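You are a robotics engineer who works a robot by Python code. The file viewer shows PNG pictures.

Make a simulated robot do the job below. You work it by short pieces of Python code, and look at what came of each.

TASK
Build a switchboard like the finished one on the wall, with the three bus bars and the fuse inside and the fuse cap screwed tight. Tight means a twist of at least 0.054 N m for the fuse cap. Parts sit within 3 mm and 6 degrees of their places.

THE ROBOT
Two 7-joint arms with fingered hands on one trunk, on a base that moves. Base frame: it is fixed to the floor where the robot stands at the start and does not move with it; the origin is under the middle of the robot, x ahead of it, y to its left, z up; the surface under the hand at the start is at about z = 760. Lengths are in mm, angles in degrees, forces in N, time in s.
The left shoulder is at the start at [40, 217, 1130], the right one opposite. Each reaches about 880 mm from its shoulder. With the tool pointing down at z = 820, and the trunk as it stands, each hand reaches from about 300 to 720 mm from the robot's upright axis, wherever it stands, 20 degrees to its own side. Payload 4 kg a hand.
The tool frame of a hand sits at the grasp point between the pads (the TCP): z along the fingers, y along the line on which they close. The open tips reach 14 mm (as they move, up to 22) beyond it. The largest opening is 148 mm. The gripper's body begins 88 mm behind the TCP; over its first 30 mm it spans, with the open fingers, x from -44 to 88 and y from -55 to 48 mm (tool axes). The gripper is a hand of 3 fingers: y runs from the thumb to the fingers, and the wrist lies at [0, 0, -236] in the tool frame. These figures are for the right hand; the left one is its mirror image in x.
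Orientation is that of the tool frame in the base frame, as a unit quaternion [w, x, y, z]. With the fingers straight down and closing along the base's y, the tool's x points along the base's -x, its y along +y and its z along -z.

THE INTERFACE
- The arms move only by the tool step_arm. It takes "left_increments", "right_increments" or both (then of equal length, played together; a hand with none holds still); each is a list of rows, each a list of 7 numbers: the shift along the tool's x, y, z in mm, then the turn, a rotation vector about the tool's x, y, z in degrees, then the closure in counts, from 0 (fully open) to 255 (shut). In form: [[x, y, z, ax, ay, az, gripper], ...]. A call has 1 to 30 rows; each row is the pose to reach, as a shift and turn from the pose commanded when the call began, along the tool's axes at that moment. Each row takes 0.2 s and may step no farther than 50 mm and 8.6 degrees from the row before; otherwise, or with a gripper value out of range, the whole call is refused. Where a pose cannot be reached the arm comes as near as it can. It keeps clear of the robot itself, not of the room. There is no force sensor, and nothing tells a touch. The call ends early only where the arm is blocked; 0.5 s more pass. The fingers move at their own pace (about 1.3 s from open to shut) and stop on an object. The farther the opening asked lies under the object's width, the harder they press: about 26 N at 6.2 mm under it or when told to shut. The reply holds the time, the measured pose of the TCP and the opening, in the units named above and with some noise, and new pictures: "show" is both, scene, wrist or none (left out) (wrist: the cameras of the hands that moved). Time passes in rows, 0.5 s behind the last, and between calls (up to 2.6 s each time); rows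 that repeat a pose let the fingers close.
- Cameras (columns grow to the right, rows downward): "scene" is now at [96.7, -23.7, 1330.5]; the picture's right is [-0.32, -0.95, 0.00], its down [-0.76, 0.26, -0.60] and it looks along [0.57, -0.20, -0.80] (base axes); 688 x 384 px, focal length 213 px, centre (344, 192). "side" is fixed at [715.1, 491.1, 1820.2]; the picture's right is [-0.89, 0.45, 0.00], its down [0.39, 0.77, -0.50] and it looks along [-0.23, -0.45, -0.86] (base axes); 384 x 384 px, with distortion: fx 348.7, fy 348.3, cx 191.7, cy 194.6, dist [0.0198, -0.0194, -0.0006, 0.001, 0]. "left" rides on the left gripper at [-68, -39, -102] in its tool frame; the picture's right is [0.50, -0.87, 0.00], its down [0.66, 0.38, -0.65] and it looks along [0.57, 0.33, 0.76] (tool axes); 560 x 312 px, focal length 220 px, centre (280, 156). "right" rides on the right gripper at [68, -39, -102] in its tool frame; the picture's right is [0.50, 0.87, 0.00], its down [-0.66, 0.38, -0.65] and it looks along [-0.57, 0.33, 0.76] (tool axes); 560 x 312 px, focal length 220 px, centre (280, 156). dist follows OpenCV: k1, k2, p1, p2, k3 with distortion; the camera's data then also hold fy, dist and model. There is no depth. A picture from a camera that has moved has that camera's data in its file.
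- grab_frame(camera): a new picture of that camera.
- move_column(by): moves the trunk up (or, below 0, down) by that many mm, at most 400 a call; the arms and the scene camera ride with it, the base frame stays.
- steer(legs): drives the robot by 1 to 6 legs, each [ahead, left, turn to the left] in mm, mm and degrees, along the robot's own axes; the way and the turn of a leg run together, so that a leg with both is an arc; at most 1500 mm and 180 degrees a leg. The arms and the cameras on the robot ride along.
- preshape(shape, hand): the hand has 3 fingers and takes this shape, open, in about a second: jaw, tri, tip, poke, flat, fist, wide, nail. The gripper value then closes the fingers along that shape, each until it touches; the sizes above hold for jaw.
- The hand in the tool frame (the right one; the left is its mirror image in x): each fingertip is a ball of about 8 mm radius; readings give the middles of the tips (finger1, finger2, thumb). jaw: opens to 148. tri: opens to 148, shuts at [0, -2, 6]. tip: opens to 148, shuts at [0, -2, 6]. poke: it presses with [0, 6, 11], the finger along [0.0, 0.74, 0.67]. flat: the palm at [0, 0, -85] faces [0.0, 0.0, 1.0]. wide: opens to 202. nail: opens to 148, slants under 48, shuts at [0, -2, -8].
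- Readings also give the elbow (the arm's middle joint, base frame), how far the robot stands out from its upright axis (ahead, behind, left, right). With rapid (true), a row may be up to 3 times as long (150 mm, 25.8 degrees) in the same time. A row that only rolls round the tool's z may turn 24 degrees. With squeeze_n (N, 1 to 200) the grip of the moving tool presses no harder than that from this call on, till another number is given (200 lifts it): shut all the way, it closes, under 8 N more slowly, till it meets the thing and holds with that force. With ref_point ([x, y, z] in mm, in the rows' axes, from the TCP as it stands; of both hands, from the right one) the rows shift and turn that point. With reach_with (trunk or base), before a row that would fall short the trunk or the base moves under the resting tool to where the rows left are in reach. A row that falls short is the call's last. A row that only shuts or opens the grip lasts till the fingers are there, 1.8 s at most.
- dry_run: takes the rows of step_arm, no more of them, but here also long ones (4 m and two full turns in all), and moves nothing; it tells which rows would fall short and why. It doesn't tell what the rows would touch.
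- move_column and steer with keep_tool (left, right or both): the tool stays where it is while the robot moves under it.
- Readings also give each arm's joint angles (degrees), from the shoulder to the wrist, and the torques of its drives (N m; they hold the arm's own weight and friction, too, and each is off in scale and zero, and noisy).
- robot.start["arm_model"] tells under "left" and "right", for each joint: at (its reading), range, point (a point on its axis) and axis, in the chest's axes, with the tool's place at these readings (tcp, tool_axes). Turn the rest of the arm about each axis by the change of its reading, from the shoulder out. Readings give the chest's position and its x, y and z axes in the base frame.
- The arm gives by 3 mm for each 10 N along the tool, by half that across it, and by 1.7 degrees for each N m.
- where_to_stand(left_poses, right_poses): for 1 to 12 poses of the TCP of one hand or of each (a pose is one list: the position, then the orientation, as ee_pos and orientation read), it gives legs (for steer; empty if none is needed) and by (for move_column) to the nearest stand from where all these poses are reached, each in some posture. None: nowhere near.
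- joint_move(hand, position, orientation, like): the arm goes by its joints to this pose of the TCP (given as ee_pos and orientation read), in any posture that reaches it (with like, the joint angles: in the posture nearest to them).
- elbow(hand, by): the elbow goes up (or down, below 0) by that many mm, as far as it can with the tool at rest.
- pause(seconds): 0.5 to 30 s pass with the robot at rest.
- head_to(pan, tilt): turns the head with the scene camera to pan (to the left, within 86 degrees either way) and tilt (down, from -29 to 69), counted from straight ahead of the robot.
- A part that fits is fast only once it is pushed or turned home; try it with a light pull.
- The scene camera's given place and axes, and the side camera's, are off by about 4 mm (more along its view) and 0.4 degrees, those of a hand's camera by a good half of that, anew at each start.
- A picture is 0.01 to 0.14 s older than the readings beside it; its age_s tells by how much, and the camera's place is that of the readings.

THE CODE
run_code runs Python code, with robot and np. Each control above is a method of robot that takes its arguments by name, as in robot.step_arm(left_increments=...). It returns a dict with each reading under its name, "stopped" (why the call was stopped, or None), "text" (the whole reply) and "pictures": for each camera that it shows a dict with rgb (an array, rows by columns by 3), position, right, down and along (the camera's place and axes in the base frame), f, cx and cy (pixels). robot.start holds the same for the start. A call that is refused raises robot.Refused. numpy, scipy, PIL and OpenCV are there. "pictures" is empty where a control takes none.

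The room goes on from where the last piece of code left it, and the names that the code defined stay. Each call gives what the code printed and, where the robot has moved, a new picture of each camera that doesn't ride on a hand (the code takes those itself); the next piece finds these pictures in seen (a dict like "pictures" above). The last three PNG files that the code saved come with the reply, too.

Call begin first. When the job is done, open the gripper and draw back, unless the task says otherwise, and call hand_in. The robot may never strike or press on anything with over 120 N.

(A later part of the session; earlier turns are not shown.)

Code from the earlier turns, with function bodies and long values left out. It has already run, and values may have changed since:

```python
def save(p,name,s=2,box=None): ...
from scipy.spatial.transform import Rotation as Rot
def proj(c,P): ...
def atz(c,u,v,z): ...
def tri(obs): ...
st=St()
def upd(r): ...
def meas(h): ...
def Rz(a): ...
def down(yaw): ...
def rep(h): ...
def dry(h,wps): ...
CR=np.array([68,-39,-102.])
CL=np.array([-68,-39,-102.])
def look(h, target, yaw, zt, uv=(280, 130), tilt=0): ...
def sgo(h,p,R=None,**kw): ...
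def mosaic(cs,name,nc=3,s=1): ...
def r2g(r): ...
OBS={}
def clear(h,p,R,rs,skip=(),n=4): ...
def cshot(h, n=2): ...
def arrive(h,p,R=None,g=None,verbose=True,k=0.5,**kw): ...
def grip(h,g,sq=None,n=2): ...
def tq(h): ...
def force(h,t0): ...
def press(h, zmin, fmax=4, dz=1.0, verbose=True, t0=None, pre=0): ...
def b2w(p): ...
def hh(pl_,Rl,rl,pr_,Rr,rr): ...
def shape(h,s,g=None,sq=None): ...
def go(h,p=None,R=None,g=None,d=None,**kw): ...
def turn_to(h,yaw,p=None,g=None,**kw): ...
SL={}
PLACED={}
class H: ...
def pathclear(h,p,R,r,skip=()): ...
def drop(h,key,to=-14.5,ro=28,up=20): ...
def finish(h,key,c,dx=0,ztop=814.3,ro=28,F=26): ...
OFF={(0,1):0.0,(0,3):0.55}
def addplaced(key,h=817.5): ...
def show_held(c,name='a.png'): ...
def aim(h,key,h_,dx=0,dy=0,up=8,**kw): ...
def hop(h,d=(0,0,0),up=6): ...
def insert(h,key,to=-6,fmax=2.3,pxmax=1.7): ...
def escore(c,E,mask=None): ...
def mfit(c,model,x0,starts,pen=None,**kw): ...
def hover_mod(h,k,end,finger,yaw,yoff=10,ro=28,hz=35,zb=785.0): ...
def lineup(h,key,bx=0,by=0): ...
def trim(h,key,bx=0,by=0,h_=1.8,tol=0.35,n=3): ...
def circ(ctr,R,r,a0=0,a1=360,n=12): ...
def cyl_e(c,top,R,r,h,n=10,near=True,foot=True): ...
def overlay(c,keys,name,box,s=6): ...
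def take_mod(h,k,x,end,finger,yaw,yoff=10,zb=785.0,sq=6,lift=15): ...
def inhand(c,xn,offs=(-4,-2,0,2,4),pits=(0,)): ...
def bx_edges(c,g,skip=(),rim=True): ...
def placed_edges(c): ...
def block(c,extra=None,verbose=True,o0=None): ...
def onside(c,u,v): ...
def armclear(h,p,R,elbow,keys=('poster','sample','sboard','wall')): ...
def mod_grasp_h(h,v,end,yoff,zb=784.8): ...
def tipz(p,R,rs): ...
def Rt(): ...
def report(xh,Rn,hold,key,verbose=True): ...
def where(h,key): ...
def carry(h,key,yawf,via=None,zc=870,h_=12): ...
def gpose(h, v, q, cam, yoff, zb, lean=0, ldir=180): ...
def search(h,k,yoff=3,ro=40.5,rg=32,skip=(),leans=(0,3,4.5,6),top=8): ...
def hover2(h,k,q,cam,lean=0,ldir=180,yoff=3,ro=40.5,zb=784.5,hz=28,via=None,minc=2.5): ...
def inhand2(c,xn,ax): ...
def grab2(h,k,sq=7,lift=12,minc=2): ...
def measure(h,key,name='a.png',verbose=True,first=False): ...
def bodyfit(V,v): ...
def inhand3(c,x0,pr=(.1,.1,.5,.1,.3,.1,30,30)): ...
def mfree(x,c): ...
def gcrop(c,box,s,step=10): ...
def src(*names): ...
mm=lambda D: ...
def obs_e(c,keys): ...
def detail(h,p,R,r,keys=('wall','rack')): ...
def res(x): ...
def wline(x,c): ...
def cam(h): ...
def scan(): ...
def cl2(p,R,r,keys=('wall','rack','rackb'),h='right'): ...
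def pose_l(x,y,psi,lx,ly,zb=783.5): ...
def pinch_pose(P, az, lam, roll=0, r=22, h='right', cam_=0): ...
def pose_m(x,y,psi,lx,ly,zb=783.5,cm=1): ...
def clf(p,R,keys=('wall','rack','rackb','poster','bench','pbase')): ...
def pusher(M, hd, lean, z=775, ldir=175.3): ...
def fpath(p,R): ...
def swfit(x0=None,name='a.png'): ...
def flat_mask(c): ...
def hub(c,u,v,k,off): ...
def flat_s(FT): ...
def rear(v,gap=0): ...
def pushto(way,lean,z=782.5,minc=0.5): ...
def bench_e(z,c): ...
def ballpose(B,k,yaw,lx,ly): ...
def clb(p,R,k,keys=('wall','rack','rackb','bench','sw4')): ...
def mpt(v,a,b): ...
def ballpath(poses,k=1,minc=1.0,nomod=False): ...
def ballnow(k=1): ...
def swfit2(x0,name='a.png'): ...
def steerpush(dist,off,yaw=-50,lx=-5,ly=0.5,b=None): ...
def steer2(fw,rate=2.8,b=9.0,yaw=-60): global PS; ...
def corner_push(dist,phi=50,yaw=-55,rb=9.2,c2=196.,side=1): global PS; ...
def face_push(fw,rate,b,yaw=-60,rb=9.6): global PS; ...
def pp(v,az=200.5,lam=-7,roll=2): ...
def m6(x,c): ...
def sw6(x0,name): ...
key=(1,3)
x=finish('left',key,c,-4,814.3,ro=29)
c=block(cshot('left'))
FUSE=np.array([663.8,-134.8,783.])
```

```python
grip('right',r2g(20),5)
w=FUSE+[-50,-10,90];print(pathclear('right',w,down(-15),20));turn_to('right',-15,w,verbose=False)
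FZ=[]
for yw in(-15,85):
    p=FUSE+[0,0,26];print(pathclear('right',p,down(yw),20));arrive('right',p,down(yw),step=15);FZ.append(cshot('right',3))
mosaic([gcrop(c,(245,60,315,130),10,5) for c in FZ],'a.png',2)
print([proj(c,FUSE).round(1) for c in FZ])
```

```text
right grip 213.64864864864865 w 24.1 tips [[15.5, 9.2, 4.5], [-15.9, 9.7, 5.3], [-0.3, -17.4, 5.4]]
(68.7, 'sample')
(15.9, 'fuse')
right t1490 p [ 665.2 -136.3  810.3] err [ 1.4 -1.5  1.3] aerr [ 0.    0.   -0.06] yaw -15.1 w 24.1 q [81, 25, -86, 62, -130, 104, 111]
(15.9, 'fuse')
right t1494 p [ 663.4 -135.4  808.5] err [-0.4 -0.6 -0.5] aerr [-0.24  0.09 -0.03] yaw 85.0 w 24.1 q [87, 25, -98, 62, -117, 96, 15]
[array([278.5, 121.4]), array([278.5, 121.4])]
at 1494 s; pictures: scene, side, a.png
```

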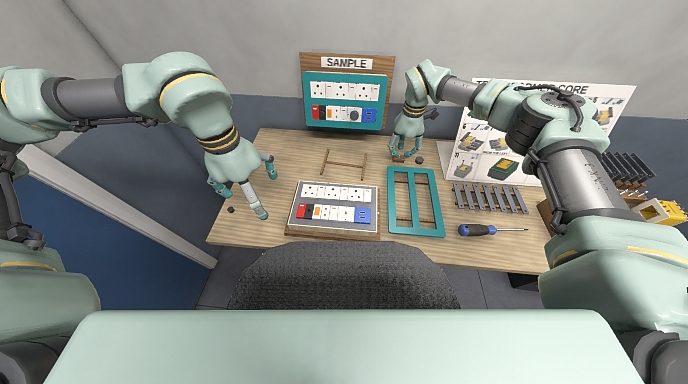

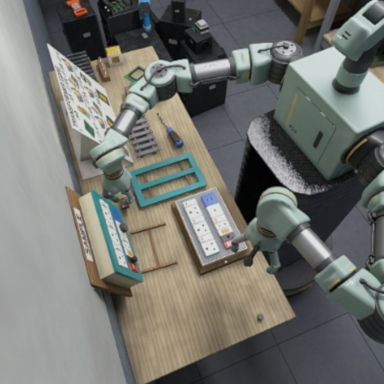

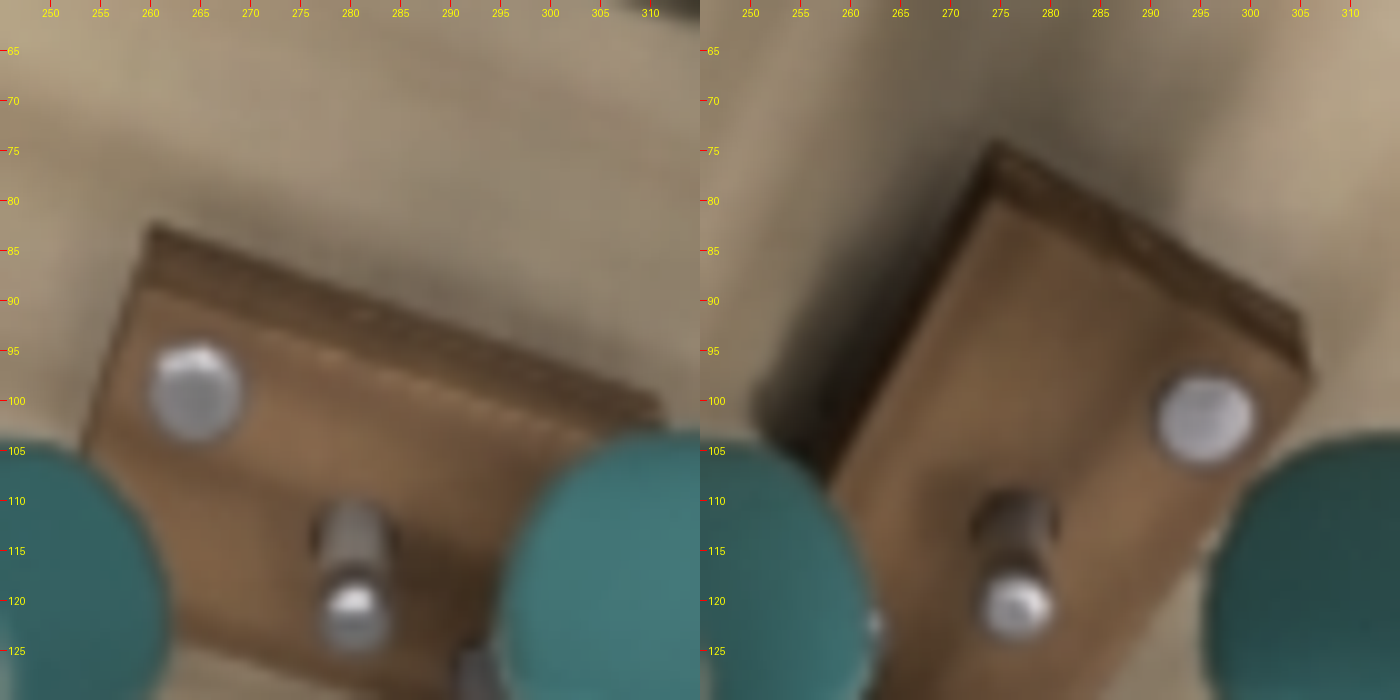

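```python
print(tri([(FZ[0],280.5,121.8),(FZ[1],276.6,120.7)]),tri([(FZ[0],280.2,113.5),(FZ[1],276.4,112.3)]),tri([(FZ[0],264.6,99.2),(FZ[1],295.5,101.7)]))
for c,a,b in((FZ[0],(280.5,121.8),(280.2,113.5)),(FZ[1],(276.6,120.7),(276.4,112.3))):
    print(atz(c,*a,783),atz(c,*a,782),atz(c,*b,770),c['meas'][0]-c['tcp'][0])
for i in range(4): upd(robot.pause(seconds=0.5));print(meas('right')[0]-st.cmd['right'][0],st.last['right_fingertips'])
```

```text
(array([ 664.8 , -133.33,  780.96]), [[-0.3, -0.3], [-0.3, 0.3]]) (array([ 665.  , -133.37,  769.43]), [[-0.1, -0.1], [-0.2, 0.1]]) (array([ 656.54, -146.92,  770.17]), [[-0.3, -0.2], [-0.3, 0.2]])
[ 663.75 -133.42  783.  ] [ 664.35 -133.25  782.  ] [ 664.78 -133.31  770.  ] [ 1.4 -1.5  1.3]
[ 665.21 -134.76  783.  ] [ 664.97 -134.2   782.  ] [ 665.08 -133.82  770.  ] [-0.4 -0.6 -0.5]
[-0.4 -0.6 -0.5] [[17.9, 9.5, 5.9], [-17.4, 10.0, 5.8], [-0.5, -20.2, 6.1]]
[-0.4 -0.6 -0.5] [[17.9, 9.5, 5.9], [-17.4, 10.0, 5.8], [-0.5, -20.2, 6.1]]
[-0.4 -0.6 -0.4] [[17.9, 9.5, 5.9], [-17.4, 10.0, 5.8], [-0.5, -20.2, 6.1]]
[-0.4 -0.6 -0.5] [[17.9, 9.5, 5.9], [-17.4, 10.0, 5.8], [-0.5, -20.2, 6.1]]
at 1496 s; pictures: scene, side
```

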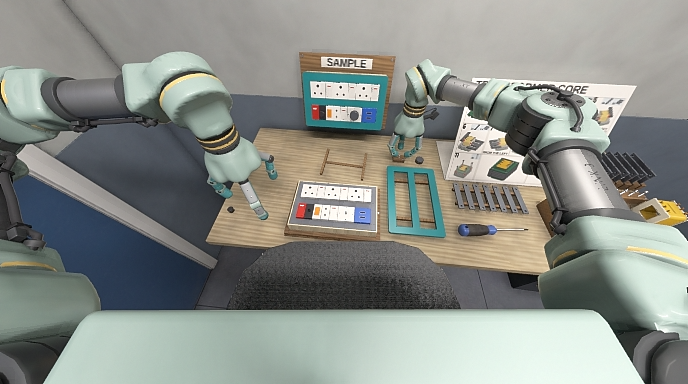

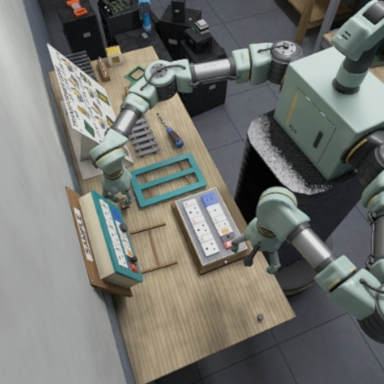

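```python
FUSE=np.array([665.0,-133.5,781.8])
arrive('right',[*FUSE[:2],806],down(57),g=r2g(16.5));c=cshot('right',3);FZ.append(c)
go('right',[*FUSE[:2],796],step=5,verbose=False);t0=tq('right')
for z in(792,789,787.5):
    go('right',[*FUSE[:2],z],verbose=False,hold=1);print(z,force('right',t0).round(1),(meas('right')[0]-st.cmd['right'][0]).round(1))
c2=cshot('right',3);print(st.last['right_fingertips'])
mosaic([gcrop(k,(245,90,315,160),10,5) for k in(c,c2)],'a.png',2);print([proj(k,FUSE).round(1) for k in(c,c2)],[proj(k,[*FUSE[:2],770]).round(1) for k in(c,c2)])
```

```text
right t1498 p [ 663.6 -135.   806.2] err [-1.4 -1.5  0.2] aerr [ 0.21 -0.15 -0.28] yaw 56.7 w 16.0 q [85, 25, -96, 63, -120, 97, 42]
792 [0.4 0.1 0.3] [0.2 0.5 0.5]
789 [0.1 0.2 0.3] [-0.3 -1.1 -0.1]
787.5 [ 0.3 -0.1  0.5] [-0.1  0.9  0.7]
[[13.4, 8.6, 5.7], [-13.7, 7.8, 5.8], [0.0, -16.2, 6.0]]
[array([278.5, 122.8]), array([278.4, 139.1])] [array([278.6, 114. ]), array([278.5, 128.4])]
at 1500 s; pictures: scene, side, a.png
```

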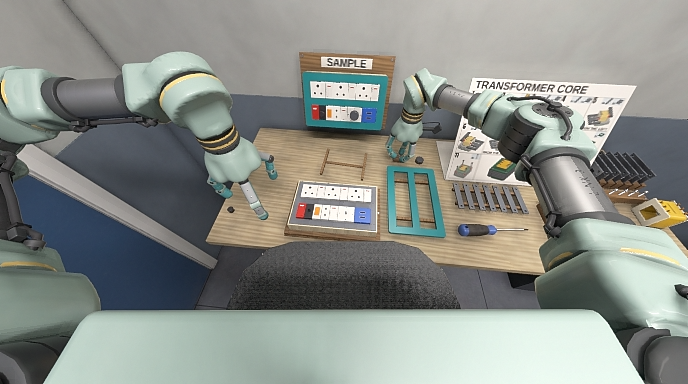

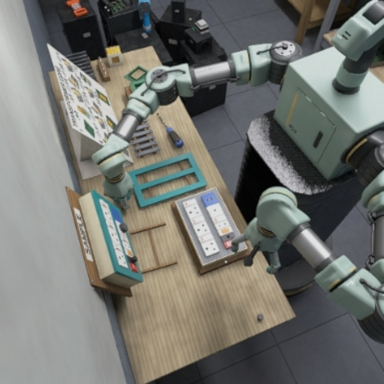

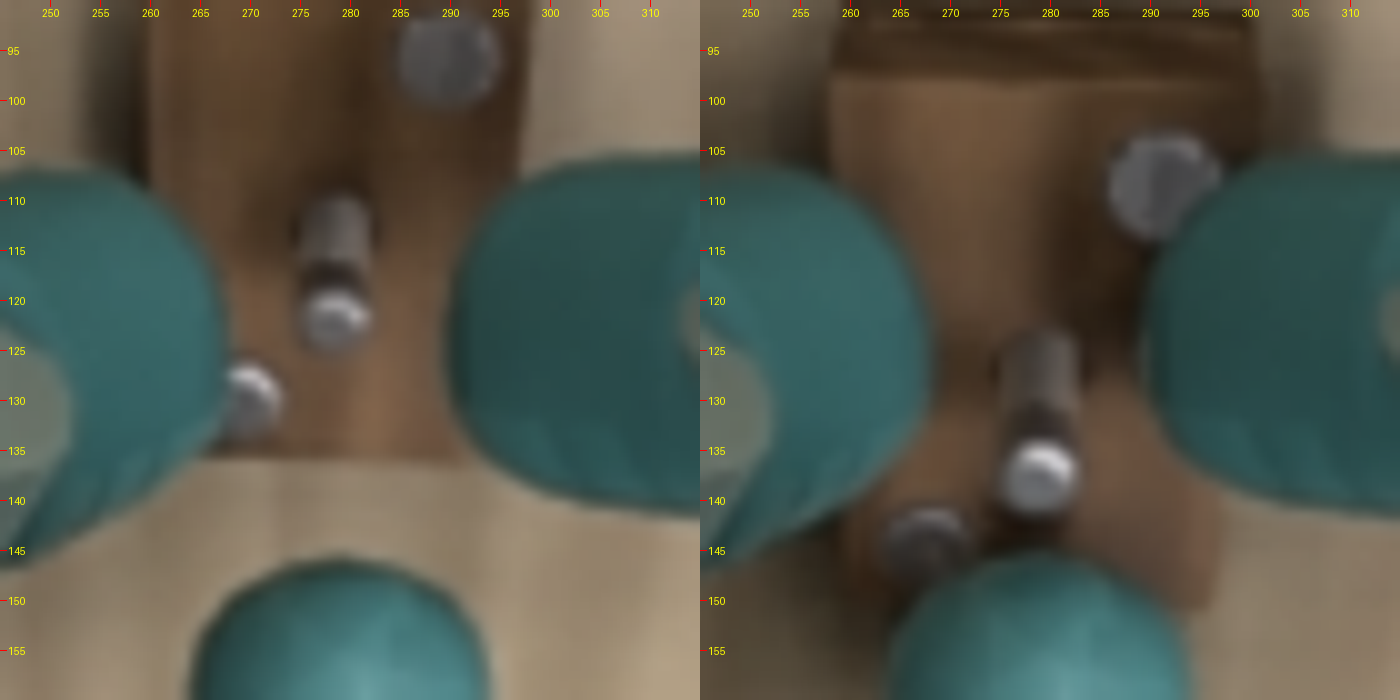

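```python
go('right',d=[0.1,-0.3,0],verbose=False)
L=press('right',783,1.8,dz=0.75,t0=t0)
go('right',d=[0,0,1.6],verbose=False,hold=1);print(st.cmd['right'][0],force('right',t0).round(1))
c1=cshot('right',3)
mosaic([gcrop(k,(245,90,315,160),10,5) for k in(c1,)],'a.png',1);print([proj(k,FUSE).round(1) for k in(c1,)],[proj(k,[*FUSE[:2],770]).round(1) for k in(c1,)])
```

```text
cmd z, read z, fk z, F
 [[786.8 787.8 790.4   0.4   0.4   0.9]
 [786.  787.6 790.7  -0.   -0.4   2.6]]
[ 665.1 -133.8  787.6] [ 1.3  0.5 -0.9]
[array([278.6, 139.4])] [array([278.7, 128.7])]
at 1502 s; pictures: scene, side, a.png
```

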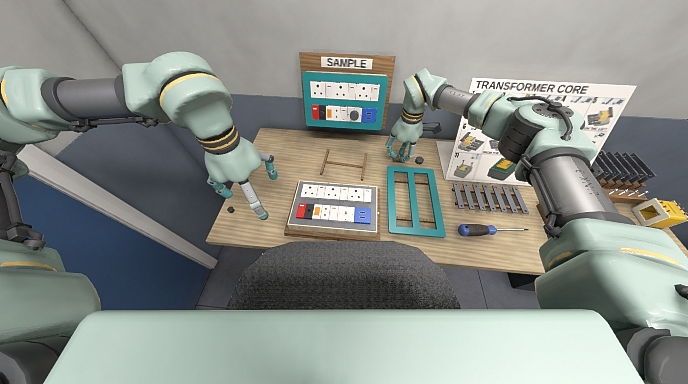

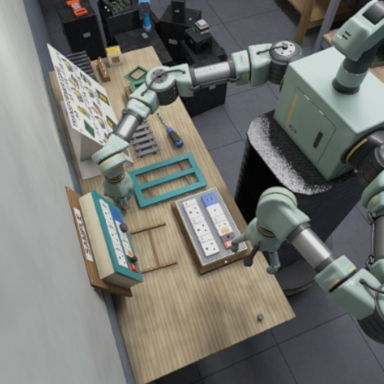

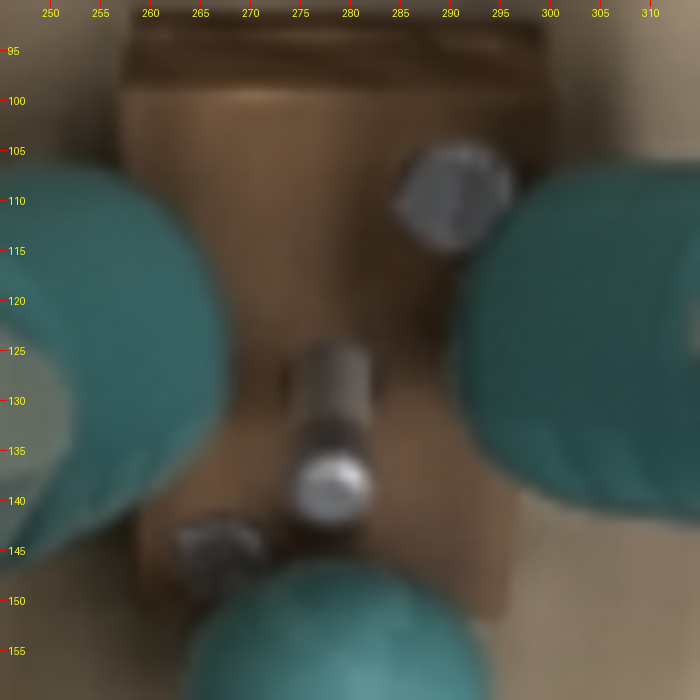

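```python
go('right',d=[0,0,25],verbose=False);w=np.array([590,-150,870]);print(pathclear('right',w,down(57),17),clear('right',w,down(57),83));go('right',w,verbose=False)
shape('right','nail');ims=[]
for g_ in(190,215,235,255):
    grip('right',g_,5,n=3);ims.append(cshot('right',2))
mosaic([gcrop(k,(200,80,360,230),4,10) for k in ims],'a.png',2)
```

```text
(23.3, 'fuse') [(75.7, 'cover'), (78.6, 'poster'), (79.7, 'knob'), (84.4, 'sample')]
right grip 190 w 38.2 tips [[23.0, 13.0, -8.5], [-22.6, 13.8, -7.3], [0.1, -26.8, -8.4]]
right grip 215 w 22.2 tips [[15.8, 8.9, -7.1], [-16.4, 8.4, -8.2], [-0.4, -19.5, -8.3]]
right grip 235 w 10.2 tips [[10.3, 6.7, -8.0], [-10.8, 6.3, -8.2], [0.4, -12.6, -9.2]]
right grip 255 w 0.0 tips [[6.6, 3.1, -6.6], [-7.2, 3.9, -6.9], [0.0, -6.7, -8.0]]
at 1511 s; pictures: scene, side, a.png
```

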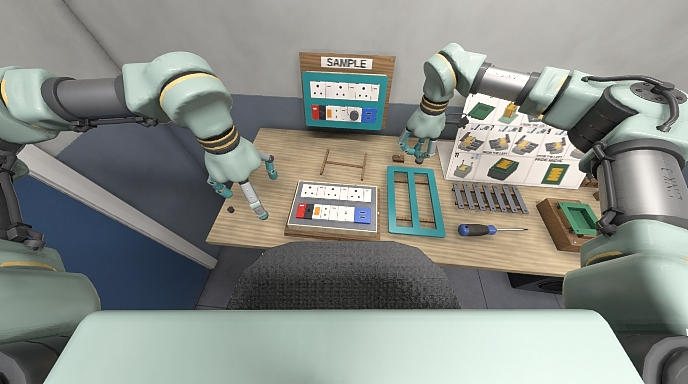

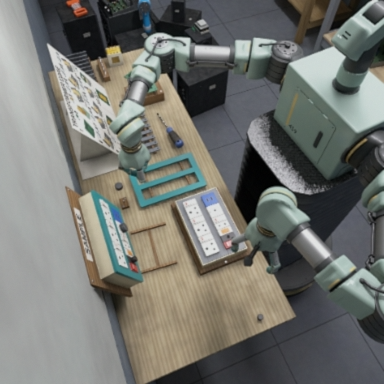

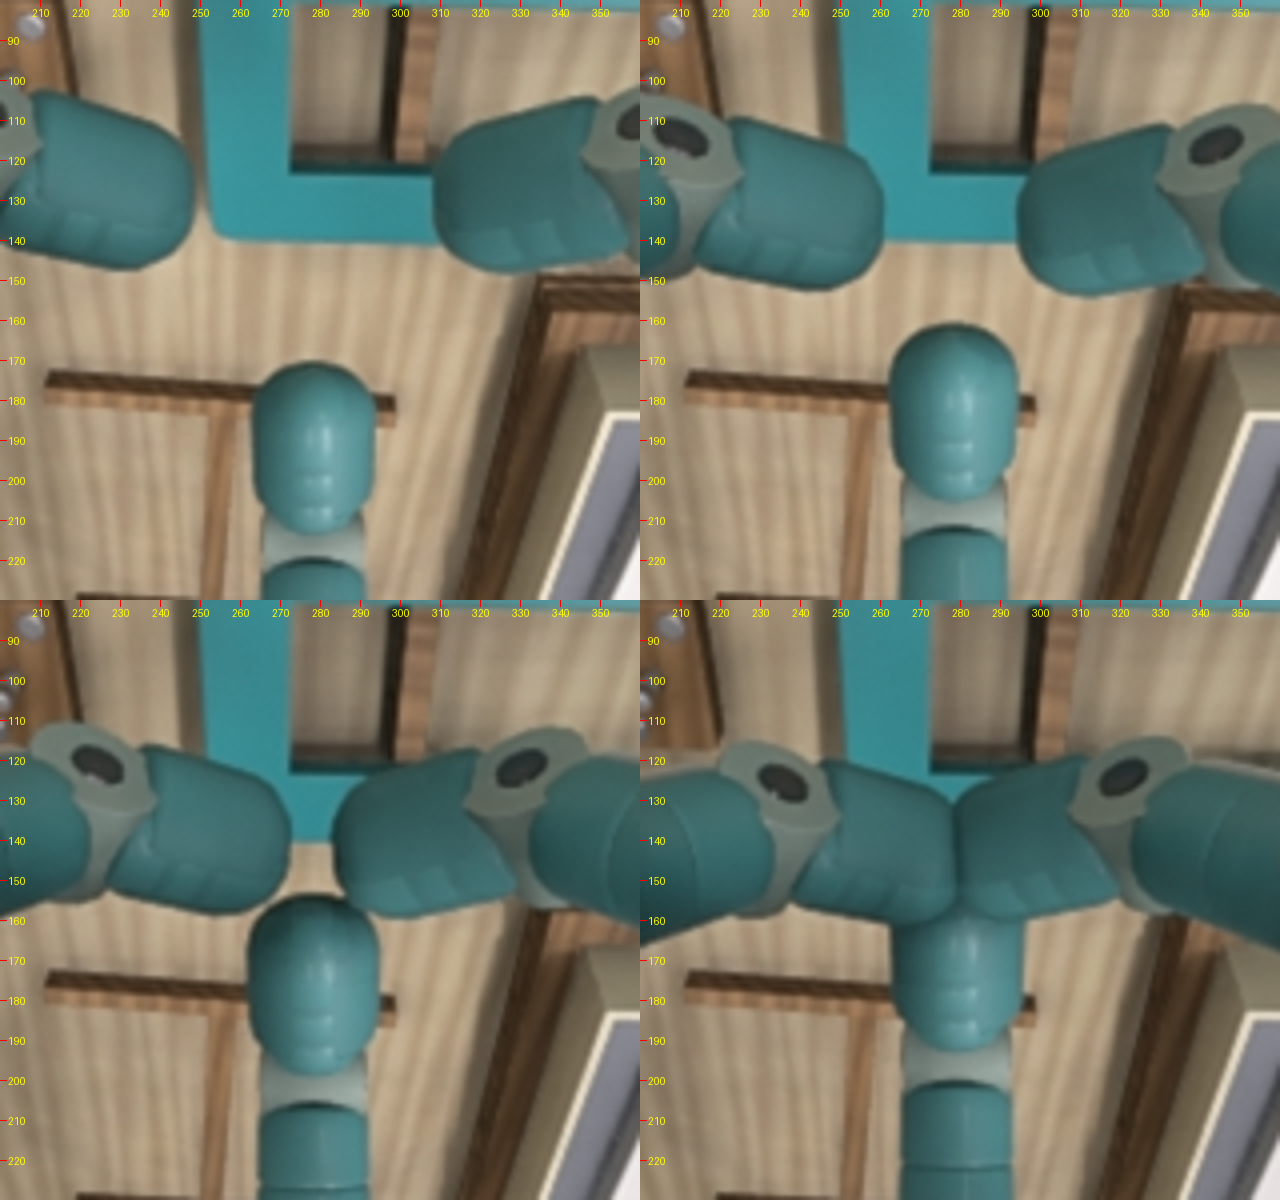

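```python
grip('right',220,5,n=2)
p=np.array([665.1,-133.6,797]);print(pathclear('right',p,down(57),27,['fuse','fblock']),clear('right',p-[0,0,26],down(57),27,['fuse','fblock','bench']))
arrive('right',p,down(57),step=15);c=cshot('right',3)
go('right',[*p[:2],782],step=5,verbose=False);go('right',[*p[:2],776],step=3,verbose=False);t0=tq('right');c2=cshot('right',3)
mosaic([gcrop(k,(245,100,315,170),10,5) for k in(c,c2)],'a.png',2);print([proj(k,FUSE).round(1) for k in(c,c2)],[proj(k,[*FUSE[:2],770]).round(1) for k in(c,c2)]);rep('right')
```

```text
right grip 220 w 19.6 tips [[14.9, 9.1, -7.5], [-14.6, 9.1, -8.1], [0.6, -18.4, -7.8]]
(18.5, 'cover') [(8.1, 'cover'), (28.6, 'sample'), (28.7, 'knob'), (38.8, 'poster')]
right t1515 p [ 665.3 -133.8  797. ] err [ 0.2 -0.2  0. ] aerr [ 0.15  0.21 -0.03] yaw 57.0 w 19.6 q [84, 24, -96, 61, -119, 96, 42]
[array([278.6, 130.5]), array([278.5, 151.2])] [array([278.7, 120.8]), array([278.6, 139. ])]
right t1517 p [ 663.4 -133.7  775.9] err [-1.7 -0.1 -0.1] aerr [ 0.2   0.11 -0.13] yaw 56.9 w 19.6 q [82, 24, -96, 60, -120, 94, 42]
at 1517 s; pictures: scene, side, a.png
```

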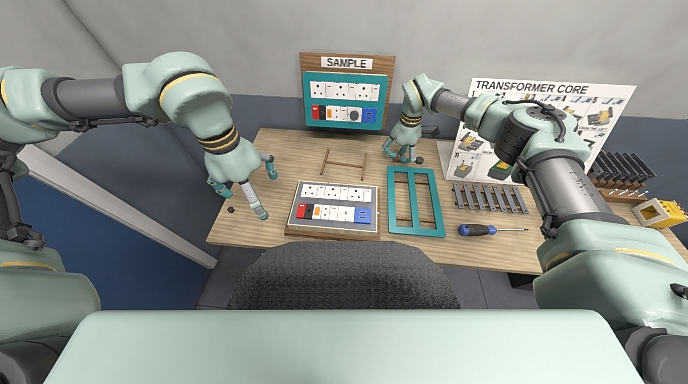

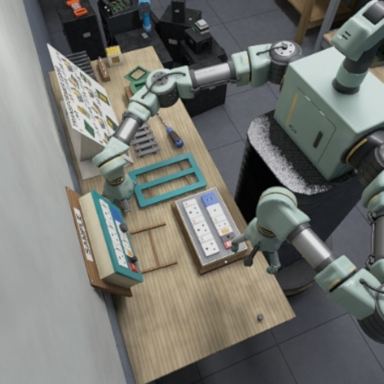

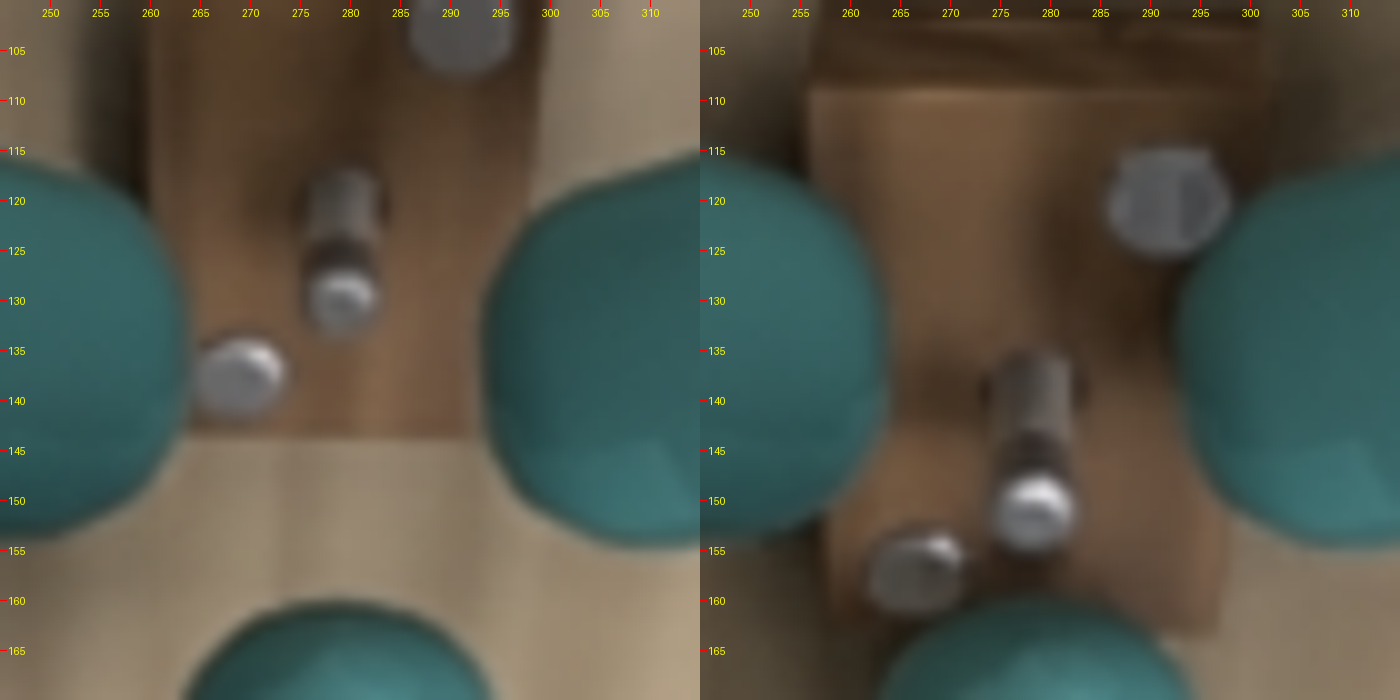

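```python
L=press('right',768,1.8,dz=1.0,t0=t0)
go('right',d=[0,0,1.6],verbose=False,hold=1);print(st.cmd['right'][0],force('right',t0).round(1))
c1=cshot('right',3)
grip('right',250,5,n=4);print(force('right',t0).round(1));c2=cshot('right',3)
mosaic([gcrop(k,(245,110,315,180),10,5) for k in(c1,c2)],'a.png',2);print([proj(k,FUSE).round(1) for k in(c1,c2)],[proj(k,[*FUSE[:2],770]).round(1) for k in(c1,c2)]);rep('right')
```

```text
cmd z, read z, fk z, F
 [[775.  774.9 778.1   0.    0.3   0.1]
 [774.  773.4 776.1   0.   -0.3   0.4]
 [773.  773.1 776.    0.2  -0.5   0.1]
 [772.  772.2 776.1   0.    0.2   0.1]
 [771.  772.  775.1  -0.   -0.8   1.4]
 [770.  771.8 774.6   1.3   0.6   1.9]]
[ 665.1 -133.6  771.6] [2.8 0.8 0.1]
right grip 250 w 9.0 tips [[6.4, 3.4, -11.0], [-6.9, 4.4, -9.6], [0.1, -12.7, -10.0]]
[ 0.   0.5 -0.7]
[array([278.5, 156.3]), array([278.5, 156.3])] [array([278.6, 143.3]), array([278.6, 143.3])]
right t1522 p [ 664.5 -134.3  770.3] err [-0.6 -0.7 -1.3] aerr [ 0.1   0.05 -0.03] yaw 57.0 w 9.0 q [82, 23, -96, 59, -120, 93, 42]
at 1522 s; pictures: scene, side, a.png
```

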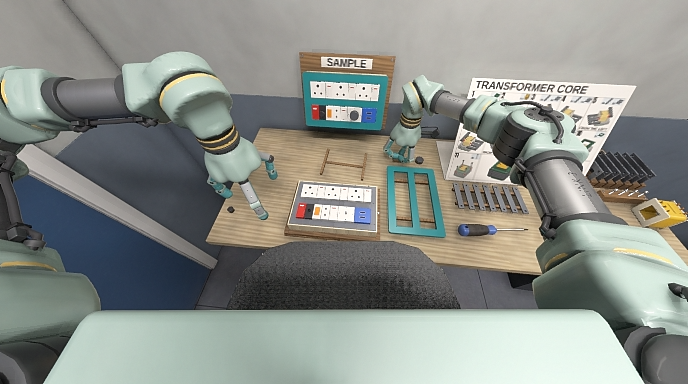

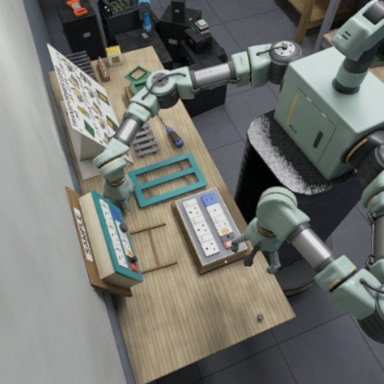

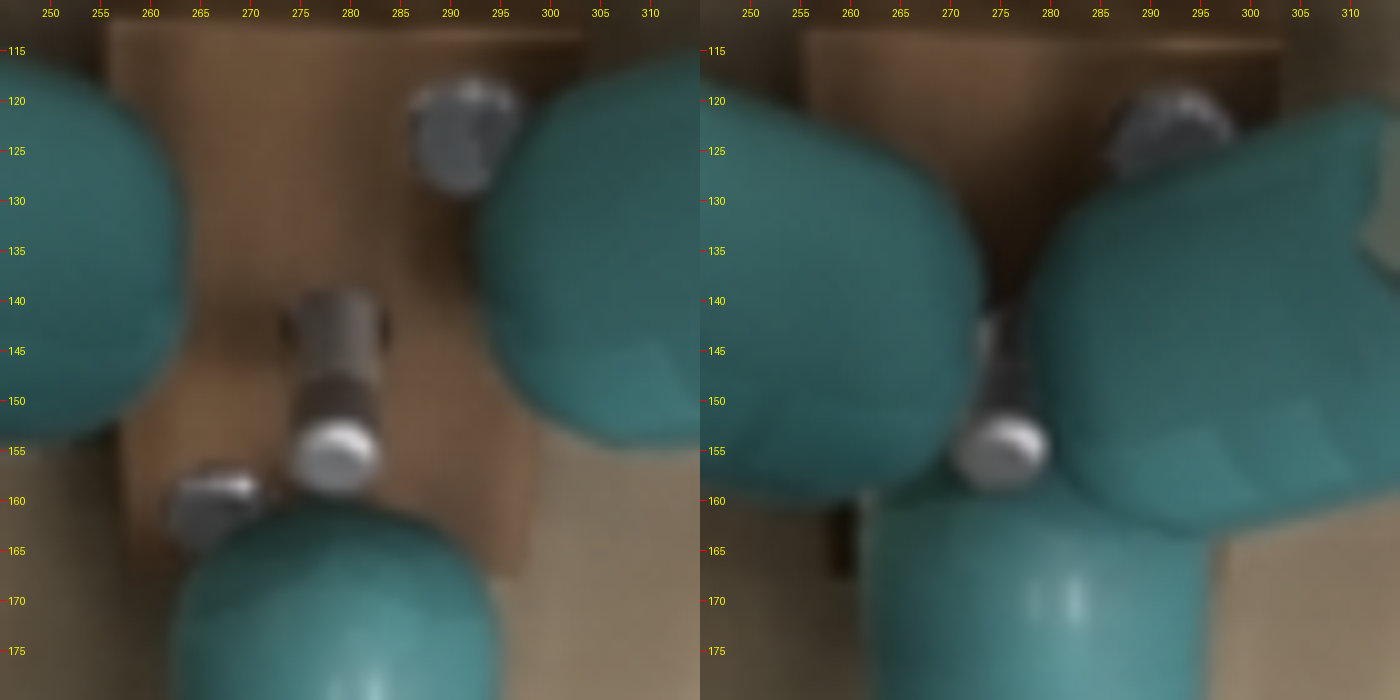

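```python
ims=[c2]
for dz in(2.5,2.5):
    go('right',d=[0,0,dz],step=2.5,hold=1,verbose=False);print(force('right',t0).round(1),st.last['right_fingertips'],st.last['right_grip_width']);ims.append(cshot('right',3))
mosaic([gcrop(k,(250,110,305,175),10,5) for k in ims],'a.png',3)
```

```text
[-0.2 -0.  -1.1] [[7.4, 4.2, -8.6], [-6.0, 4.3, -10.0], [-0.1, -11.3, -9.3]] 6.1
[ 0.2  0.6 -1.5] [[7.4, 4.2, -8.6], [-5.4, 3.9, -8.7], [-0.1, -11.3, -9.3]] 5.3
at 1523 s; pictures: scene, side, a.png
```

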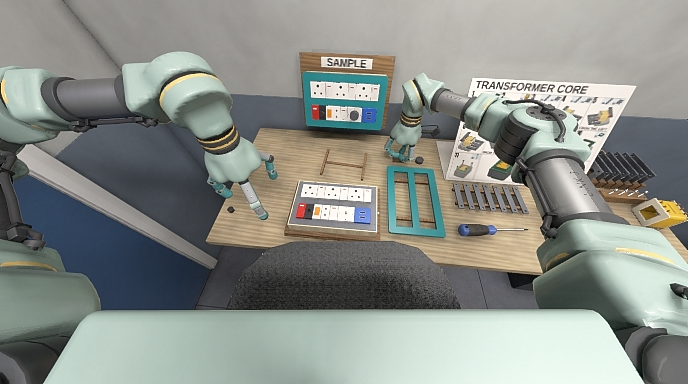

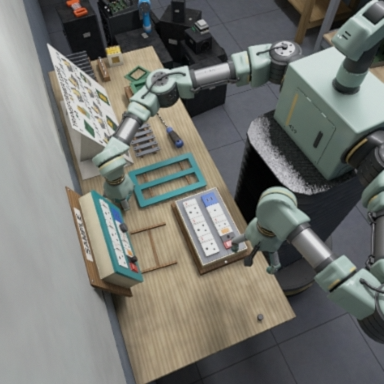

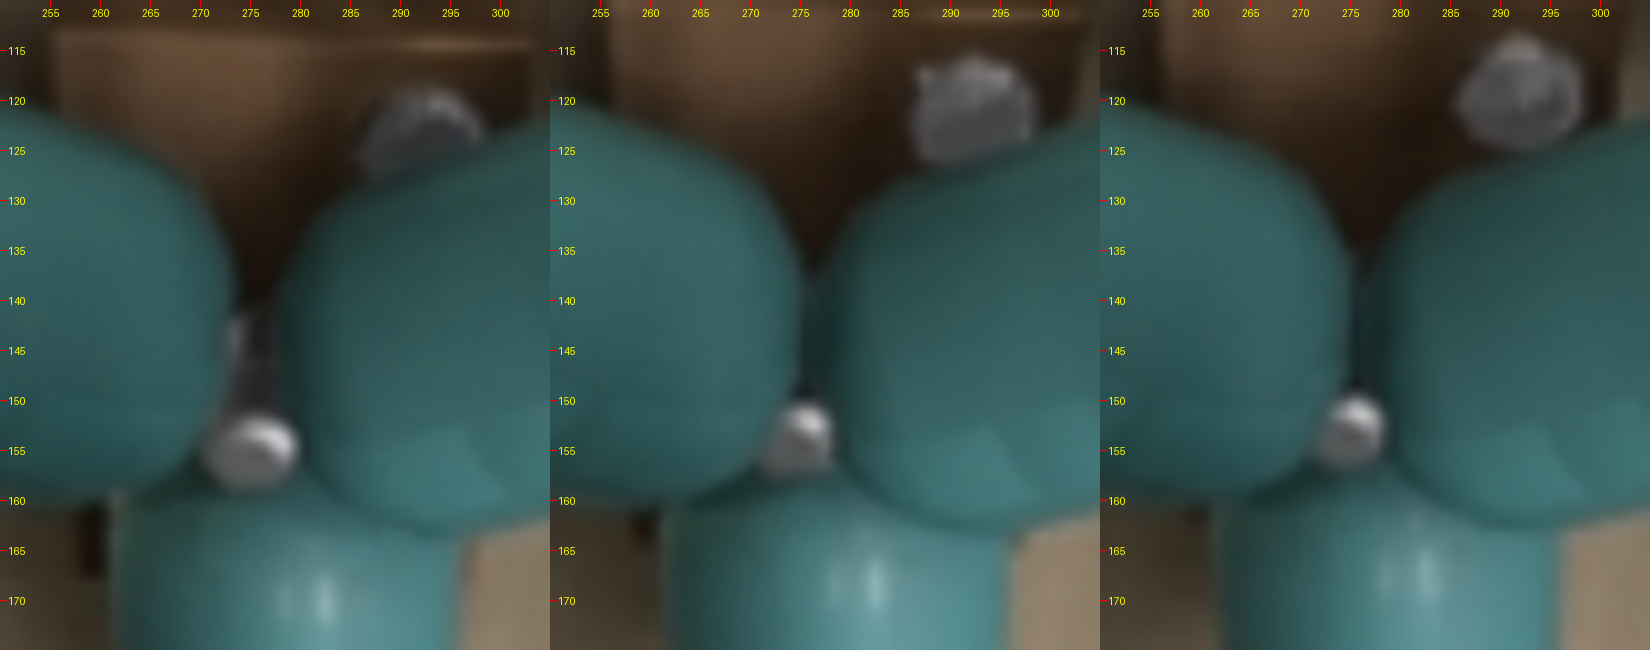

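```python
ims=[]
for dz in(4,6,15):
    go('right',d=[0,0,dz],step=3,hold=1,verbose=False);print(force('right',t0).round(1),st.last['right_fingertips'],st.last['right_grip_width']);ims.append(cshot('right',3))
mosaic([gcrop(k,(250,105,305,175),10,5) for k in ims],'a.png',3)
```

```text
[ 1.1  0.7 -1.6] [[7.4, 4.2, -8.6], [-6.4, 2.9, -9.1], [-0.1, -11.3, -9.3]] 5.2
[ 1.1  0.3 -1.2] [[7.4, 4.2, -8.6], [-6.4, 2.9, -9.1], [-0.1, -11.3, -9.3]] 5.2
[ 0.5  0.  -0.7] [[7.4, 4.2, -8.6], [-6.2, 2.9, -10.4], [-0.1, -11.3, -9.3]] 5.4
at 1527 s; pictures: scene, side, a.png
```

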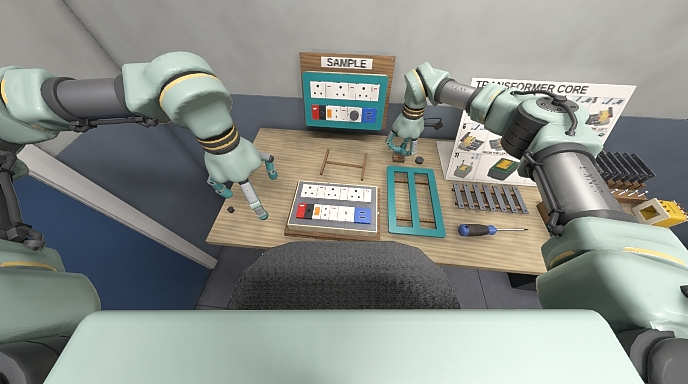

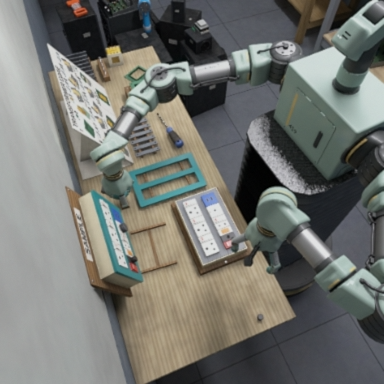

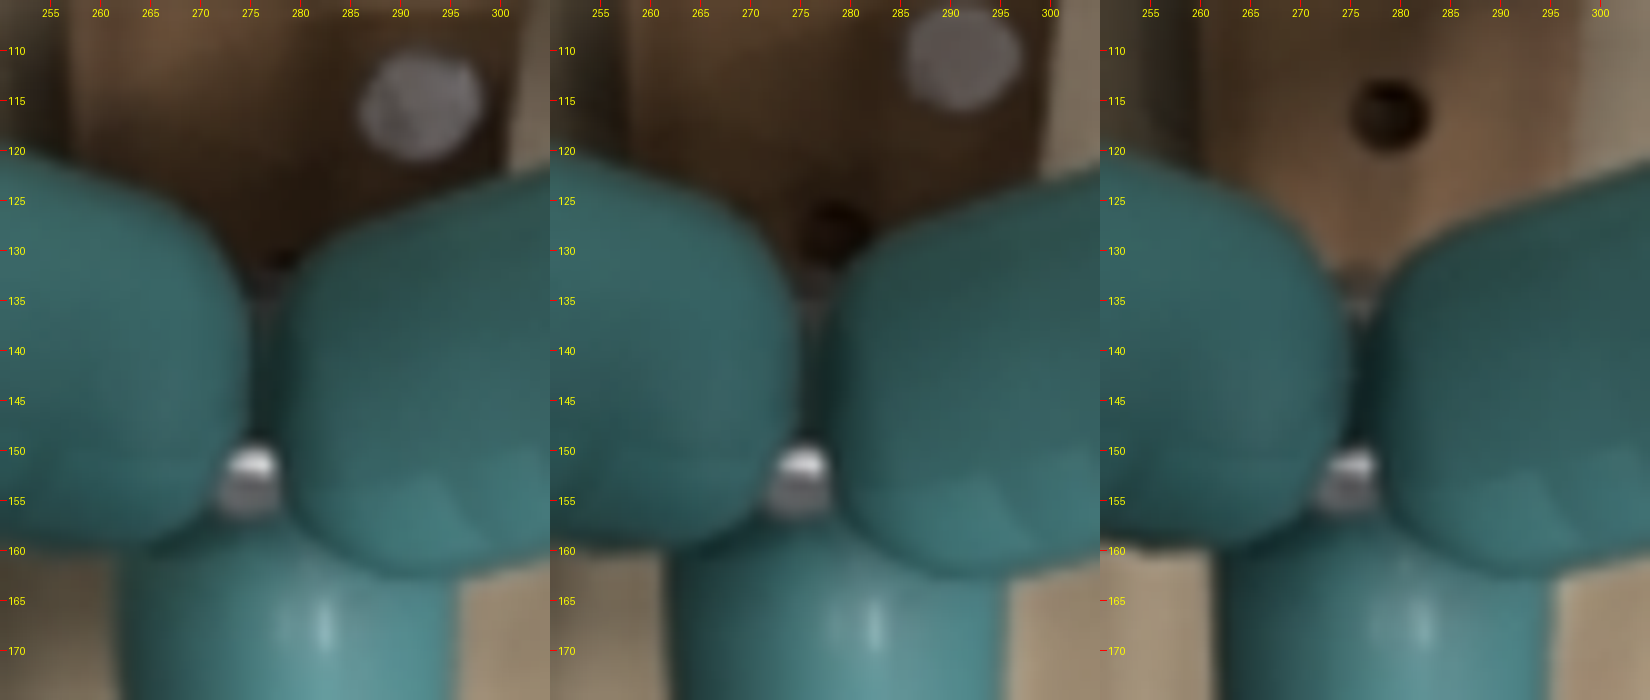

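```python
OBS.pop('fuse',None)
HOLD=b2w([-33,67.5,818.3]);print(HOLD)
go('right',d=[-15,0,45],step=10,verbose=False)
w=np.array([560,-60,860.]);print(pathclear('right',w,down(100),27));sgo('right',w,down(100),step=15,verbose=False)
print(st.last['right_fingertips'],st.last['right_grip_width'])
pr_=np.r_[HOLD[:2],832.];Rr_=down(145)
for yaw in(115,135,145):
  for tilt in(-40,-50,40,50):
    for zt in(860,880):
        p,R=look('left',HOLD,yaw,zt,(280,75),tilt);cp=p+R@CL;d=cp-HOLD
        if np.linalg.norm(d)<400: print(yaw,tilt,zt,p.round(),'dist %.0f elev %.0f az %.0f'%(np.linalg.norm(d),np.degrees(np.arcsin(d[2]/np.linalg.norm(d))),np.degrees(np.arctan2(d[1],d[0]))),'hh %.0f'%hh(p,R,10,pr_,Rr_,27),clear('left',p,R,10,n=1))
```

```text
[419.92 154.36 818.3 ]
(41.6, 'sample')
[[7.4, 3.1, -8.7], [-6.2, 2.9, -10.4], [-0.1, -11.3, -9.3]] 5.4
115 -40 860 [420. 152. 860.] dist 142 elev 29 az 85 hh -41 [(24.6, 'boss')]
115 -40 880 [423. 188. 880.] dist 183 elev 29 az 85 hh -32 [(46.5, 'r10')]
115 -50 860 [421. 161. 860.] dist 143 elev 19 az 85 hh -27 [(24.6, 'boss')]
115 -50 880 [426. 217. 880.] dist 203 elev 19 az 85 hh 3 [(54.9, 'r10')]
115 40 860 [416. 100. 860.] dist 180 elev 71 az -95 hh -13 [(22.2, 'shaft')]
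115 40 880 [415.  93. 880.] dist 202 elev 71 az -95 hh -10 [(41.3, 'shaft')]
115 50 860 [415.  88. 860.] dist 192 elev 61 az -95 hh -1 [(15.0, 'shaft')]
115 50 880 [414.  77. 880.] dist 215 elev 61 az -95 hh 8 [(35.8, 'shaft')]
135 -40 860 [421. 153. 860.] dist 142 elev 29 az 105 hh -41 [(24.5, 'boss')]
135 -40 880 [412. 187. 880.] dist 183 elev 29 az 105 hh -32 [(46.4, 'r10')]
135 -50 860 [419. 161. 860.] dist 143 elev 19 az 105 hh -27 [(24.7, 'boss')]
135 -50 880 [404. 216. 880.] dist 203 elev 19 az 105 hh 4 [(53.1, 'r10')]
135 40 860 [434. 102. 860.] dist 180 elev 71 az -75 hh -17 [(23.7, 'r14')]
135 40 880 [436.  95. 880.] dist 202 elev 71 az -75 hh -18 [(43.4, 'r14')]
135 50 860 [437.  91. 860.] dist 192 elev 61 az -75 hh -11 [(23.3, 'r14')]
135 50 880 [440.  80. 880.] dist 215 elev 61 az -75 hh -6 [(43.7, 'r14')]
145 -40 860 [421. 153. 860.] dist 142 elev 29 az 115 hh -41 [(24.4, 'boss')]
145 -40 880 [406. 185. 880.] dist 183 elev 29 az 115 hh -32 [(46.5, 'r10')]
145 -50 860 [418. 160. 860.] dist 143 elev 19 az 115 hh -27 [(24.7, 'boss')]
145 -50 880 [393. 212. 880.] dist 203 elev 19 az 115 hh 4 [(53.5, 'r10')]
145 40 860 [443. 105. 860.] dist 180 elev 71 az -65 hh -11 [(26.7, 'r14')]
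145 40 880 [446.  99. 880.] dist 202 elev 71 az -65 hh -11 [(45.6, 'r14')]
145 50 860 [448.  95. 860.] dist 192 elev 61 az -65 hh -7 [(21.8, 'r03')]
145 50 880 [453.  84. 880.] dist 215 elev 61 az -65 hh -4 [(42.6, 'r03')]
at 1530 s; pictures: scene, side
```

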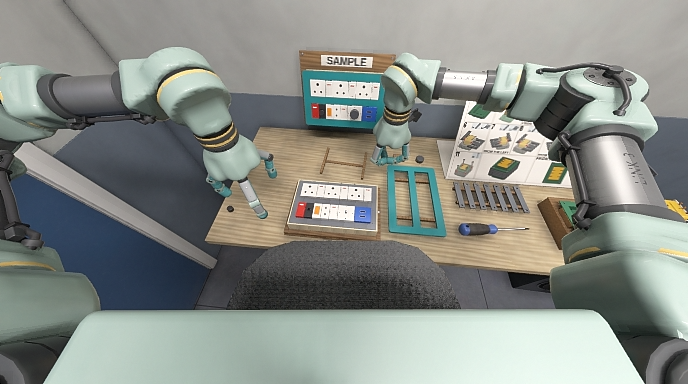

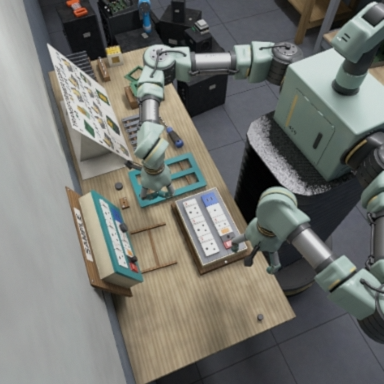

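```python
def obs_pose(h,T,az,el,dist,uv,yaw_roll):
    # camera at (az,el,dist) from T; T shows at uv; roll about the sight line
    a=np.array([0.57*(1 if h=='left' else -1),0.33,0.76]);a/=np.linalg.norm(a);r_=np.array([.5,-.866 if h=='left' else .866,0]);C=CL if h=='left' else CR
    d_=np.cross(a,r_);s=a+r_*(uv[0]-280)/220+d_*(uv[1]-156)/220;s/=np.linalg.norm(s)
    e=Rz(az)@np.array([np.cos(np.radians(el)),0,np.sin(np.radians(el))]);cp=np.asarray(T)+e*dist
    R=Rot.align_vectors([-e,[0,0,-1]],[s,[0,0,1]],weights=[1e4,1])[0].as_matrix();R=Rot.from_rotvec(np.radians(yaw_roll)*e).as_matrix()@R
    return cp-R@C,R
def obs_search(T,pr_,Rr_,rr,azs,el,h='left',top=6,minh=16):
    out=[]
    for az in azs:
        for uv in[(u,v) for u in(60,110,160,400,450,500) for v in(30,60,90)]:
            for roll in(-40,-20,0,20,40):
                for dist in range(90,220,10):
                    p,R=obs_pose(h,T,az,el,dist,uv,roll)
                    k=hh(p,R,10,pr_,Rr_,rr) if h=='left' else hh(pr_,Rr_,rr,p,R,10)
                    if k>minh:
                        if clear(h,p,R,10,n=1)[0][0]>12: 
                            z=(np.asarray(T)-p-R@(CL if h=='left' else CR))@(R@np.array([0.57*(1 if h=='left' else -1),0.33,0.76]));out.append((round(z),az,dist,uv,roll,round(k),round(np.degrees(np.arccos(-R[2,2]))),(p-R[:,2]*236).round().tolist()))
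                        break
    out=[o for o in out if o[6]<66]
    for o in sorted(out)[:top]: print(o)
    return sorted(out)
O=obs_search(HOLD,pr_,Rr_,27,(80,95),18,top=14)
```

```text
(79, 80, 120, (500, 30), 20, 16, 34, [411.0, 318.0, 999.0])
(86, 80, 130, (500, 30), 40, 18, 44, [456.0, 318.0, 1007.0])
(88, 80, 130, (500, 60), 20, 24, 32, [416.0, 314.0, 1007.0])
(92, 95, 140, (500, 30), 20, 24, 34, [368.0, 329.0, 1005.0])
(92, 95, 140, (500, 30), 40, 17, 44, [412.0, 331.0, 1010.0])
(94, 80, 130, (450, 30), 20, 20, 40, [414.0, 338.0, 998.0])
(95, 80, 140, (500, 60), 40, 18, 43, [464.0, 314.0, 1013.0])
(95, 95, 140, (500, 60), 20, 23, 32, [374.0, 317.0, 1010.0])
(95, 95, 140, (500, 60), 40, 17, 43, [421.0, 320.0, 1013.0])
(97, 95, 140, (500, 90), 20, 23, 29, [381.0, 304.0, 1013.0])
(98, 80, 130, (450, 60), 20, 18, 37, [418.0, 323.0, 1005.0])
(101, 80, 140, (450, 30), 40, 22, 48, [456.0, 338.0, 1007.0])
(101, 95, 140, (450, 30), 0, 24, 37, [328.0, 343.0, 982.0])
(101, 95, 140, (450, 30), 20, 18, 40, [365.0, 340.0, 1001.0])
at 1530 s; pictures: none, as the robot has not moved
```

```python
grip('left',240,200)
pl_,Rl_=obs_pose('left',HOLD+[0,0,2],84,18,138,(480,45),20);print(pl_,hh(pl_,Rl_,12,pr_,Rr_,27),clear('left',pl_,Rl_,12,n=2))
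w=pl_+[10,50,50];print(dry('left',[(w,Rl_),(pl_,Rl_)])[:200],pathclear('left',w,Rl_,12))
sgo('left',w,Rl_,verbose=False)
turn_to('right',145,[*HOLD[:2],865],step=15,verbose=False);arrive('right',[*HOLD[:2],840],down(145),step=8)
arrive('left',pl_,Rl_,step=15)
cr=cshot('right',3);cl=cshot('left',3);save(cl,'a.png',2.5)
u,v=proj(cl,HOLD+[0,0,6]).astype(int);mosaic([gcrop(cl,(u-35,v-35,u+35,v+35),10,5),gcrop(cr,(245,95,315,165),10,5)],'b.png',2)
```

```text
left grip 240 w 9.5 tips [[-11.1, 5.9, 5.9], [10.6, 4.6, 6.3], [-0.5, -12.0, 5.5]]
[338.13 213.7  814.36] 26.286601722002928 [(20.4, 'boxtop'), (28.5, 'p10')]
every row is in reach
left fingertips at the last pose, as now bent (base frame): [[337.0, 220.0, 802.0], [327.0, 206.0, 814.0], [346.0, 203.0, 810.0]] (66.9, 'boxtop')
right t1541 p [420.8 155.6 839.2] err [ 0.88  1.24 -0.8 ] aerr [ 0.26 -0.32  0.31] yaw 145.3 w 4.2 q [92, -1, -100, 101, -119, 96, 19]
left t1543 p [337.3 213.1 813.5] err [-0.83 -0.6  -0.86] aerr [-0.14 -0.08  0.14] yaw 53.9 w 9.5 q [70, 60, -87, 128, -99, 76, 1]
at 1543 s; pictures: scene, side, a.png, b.png
```

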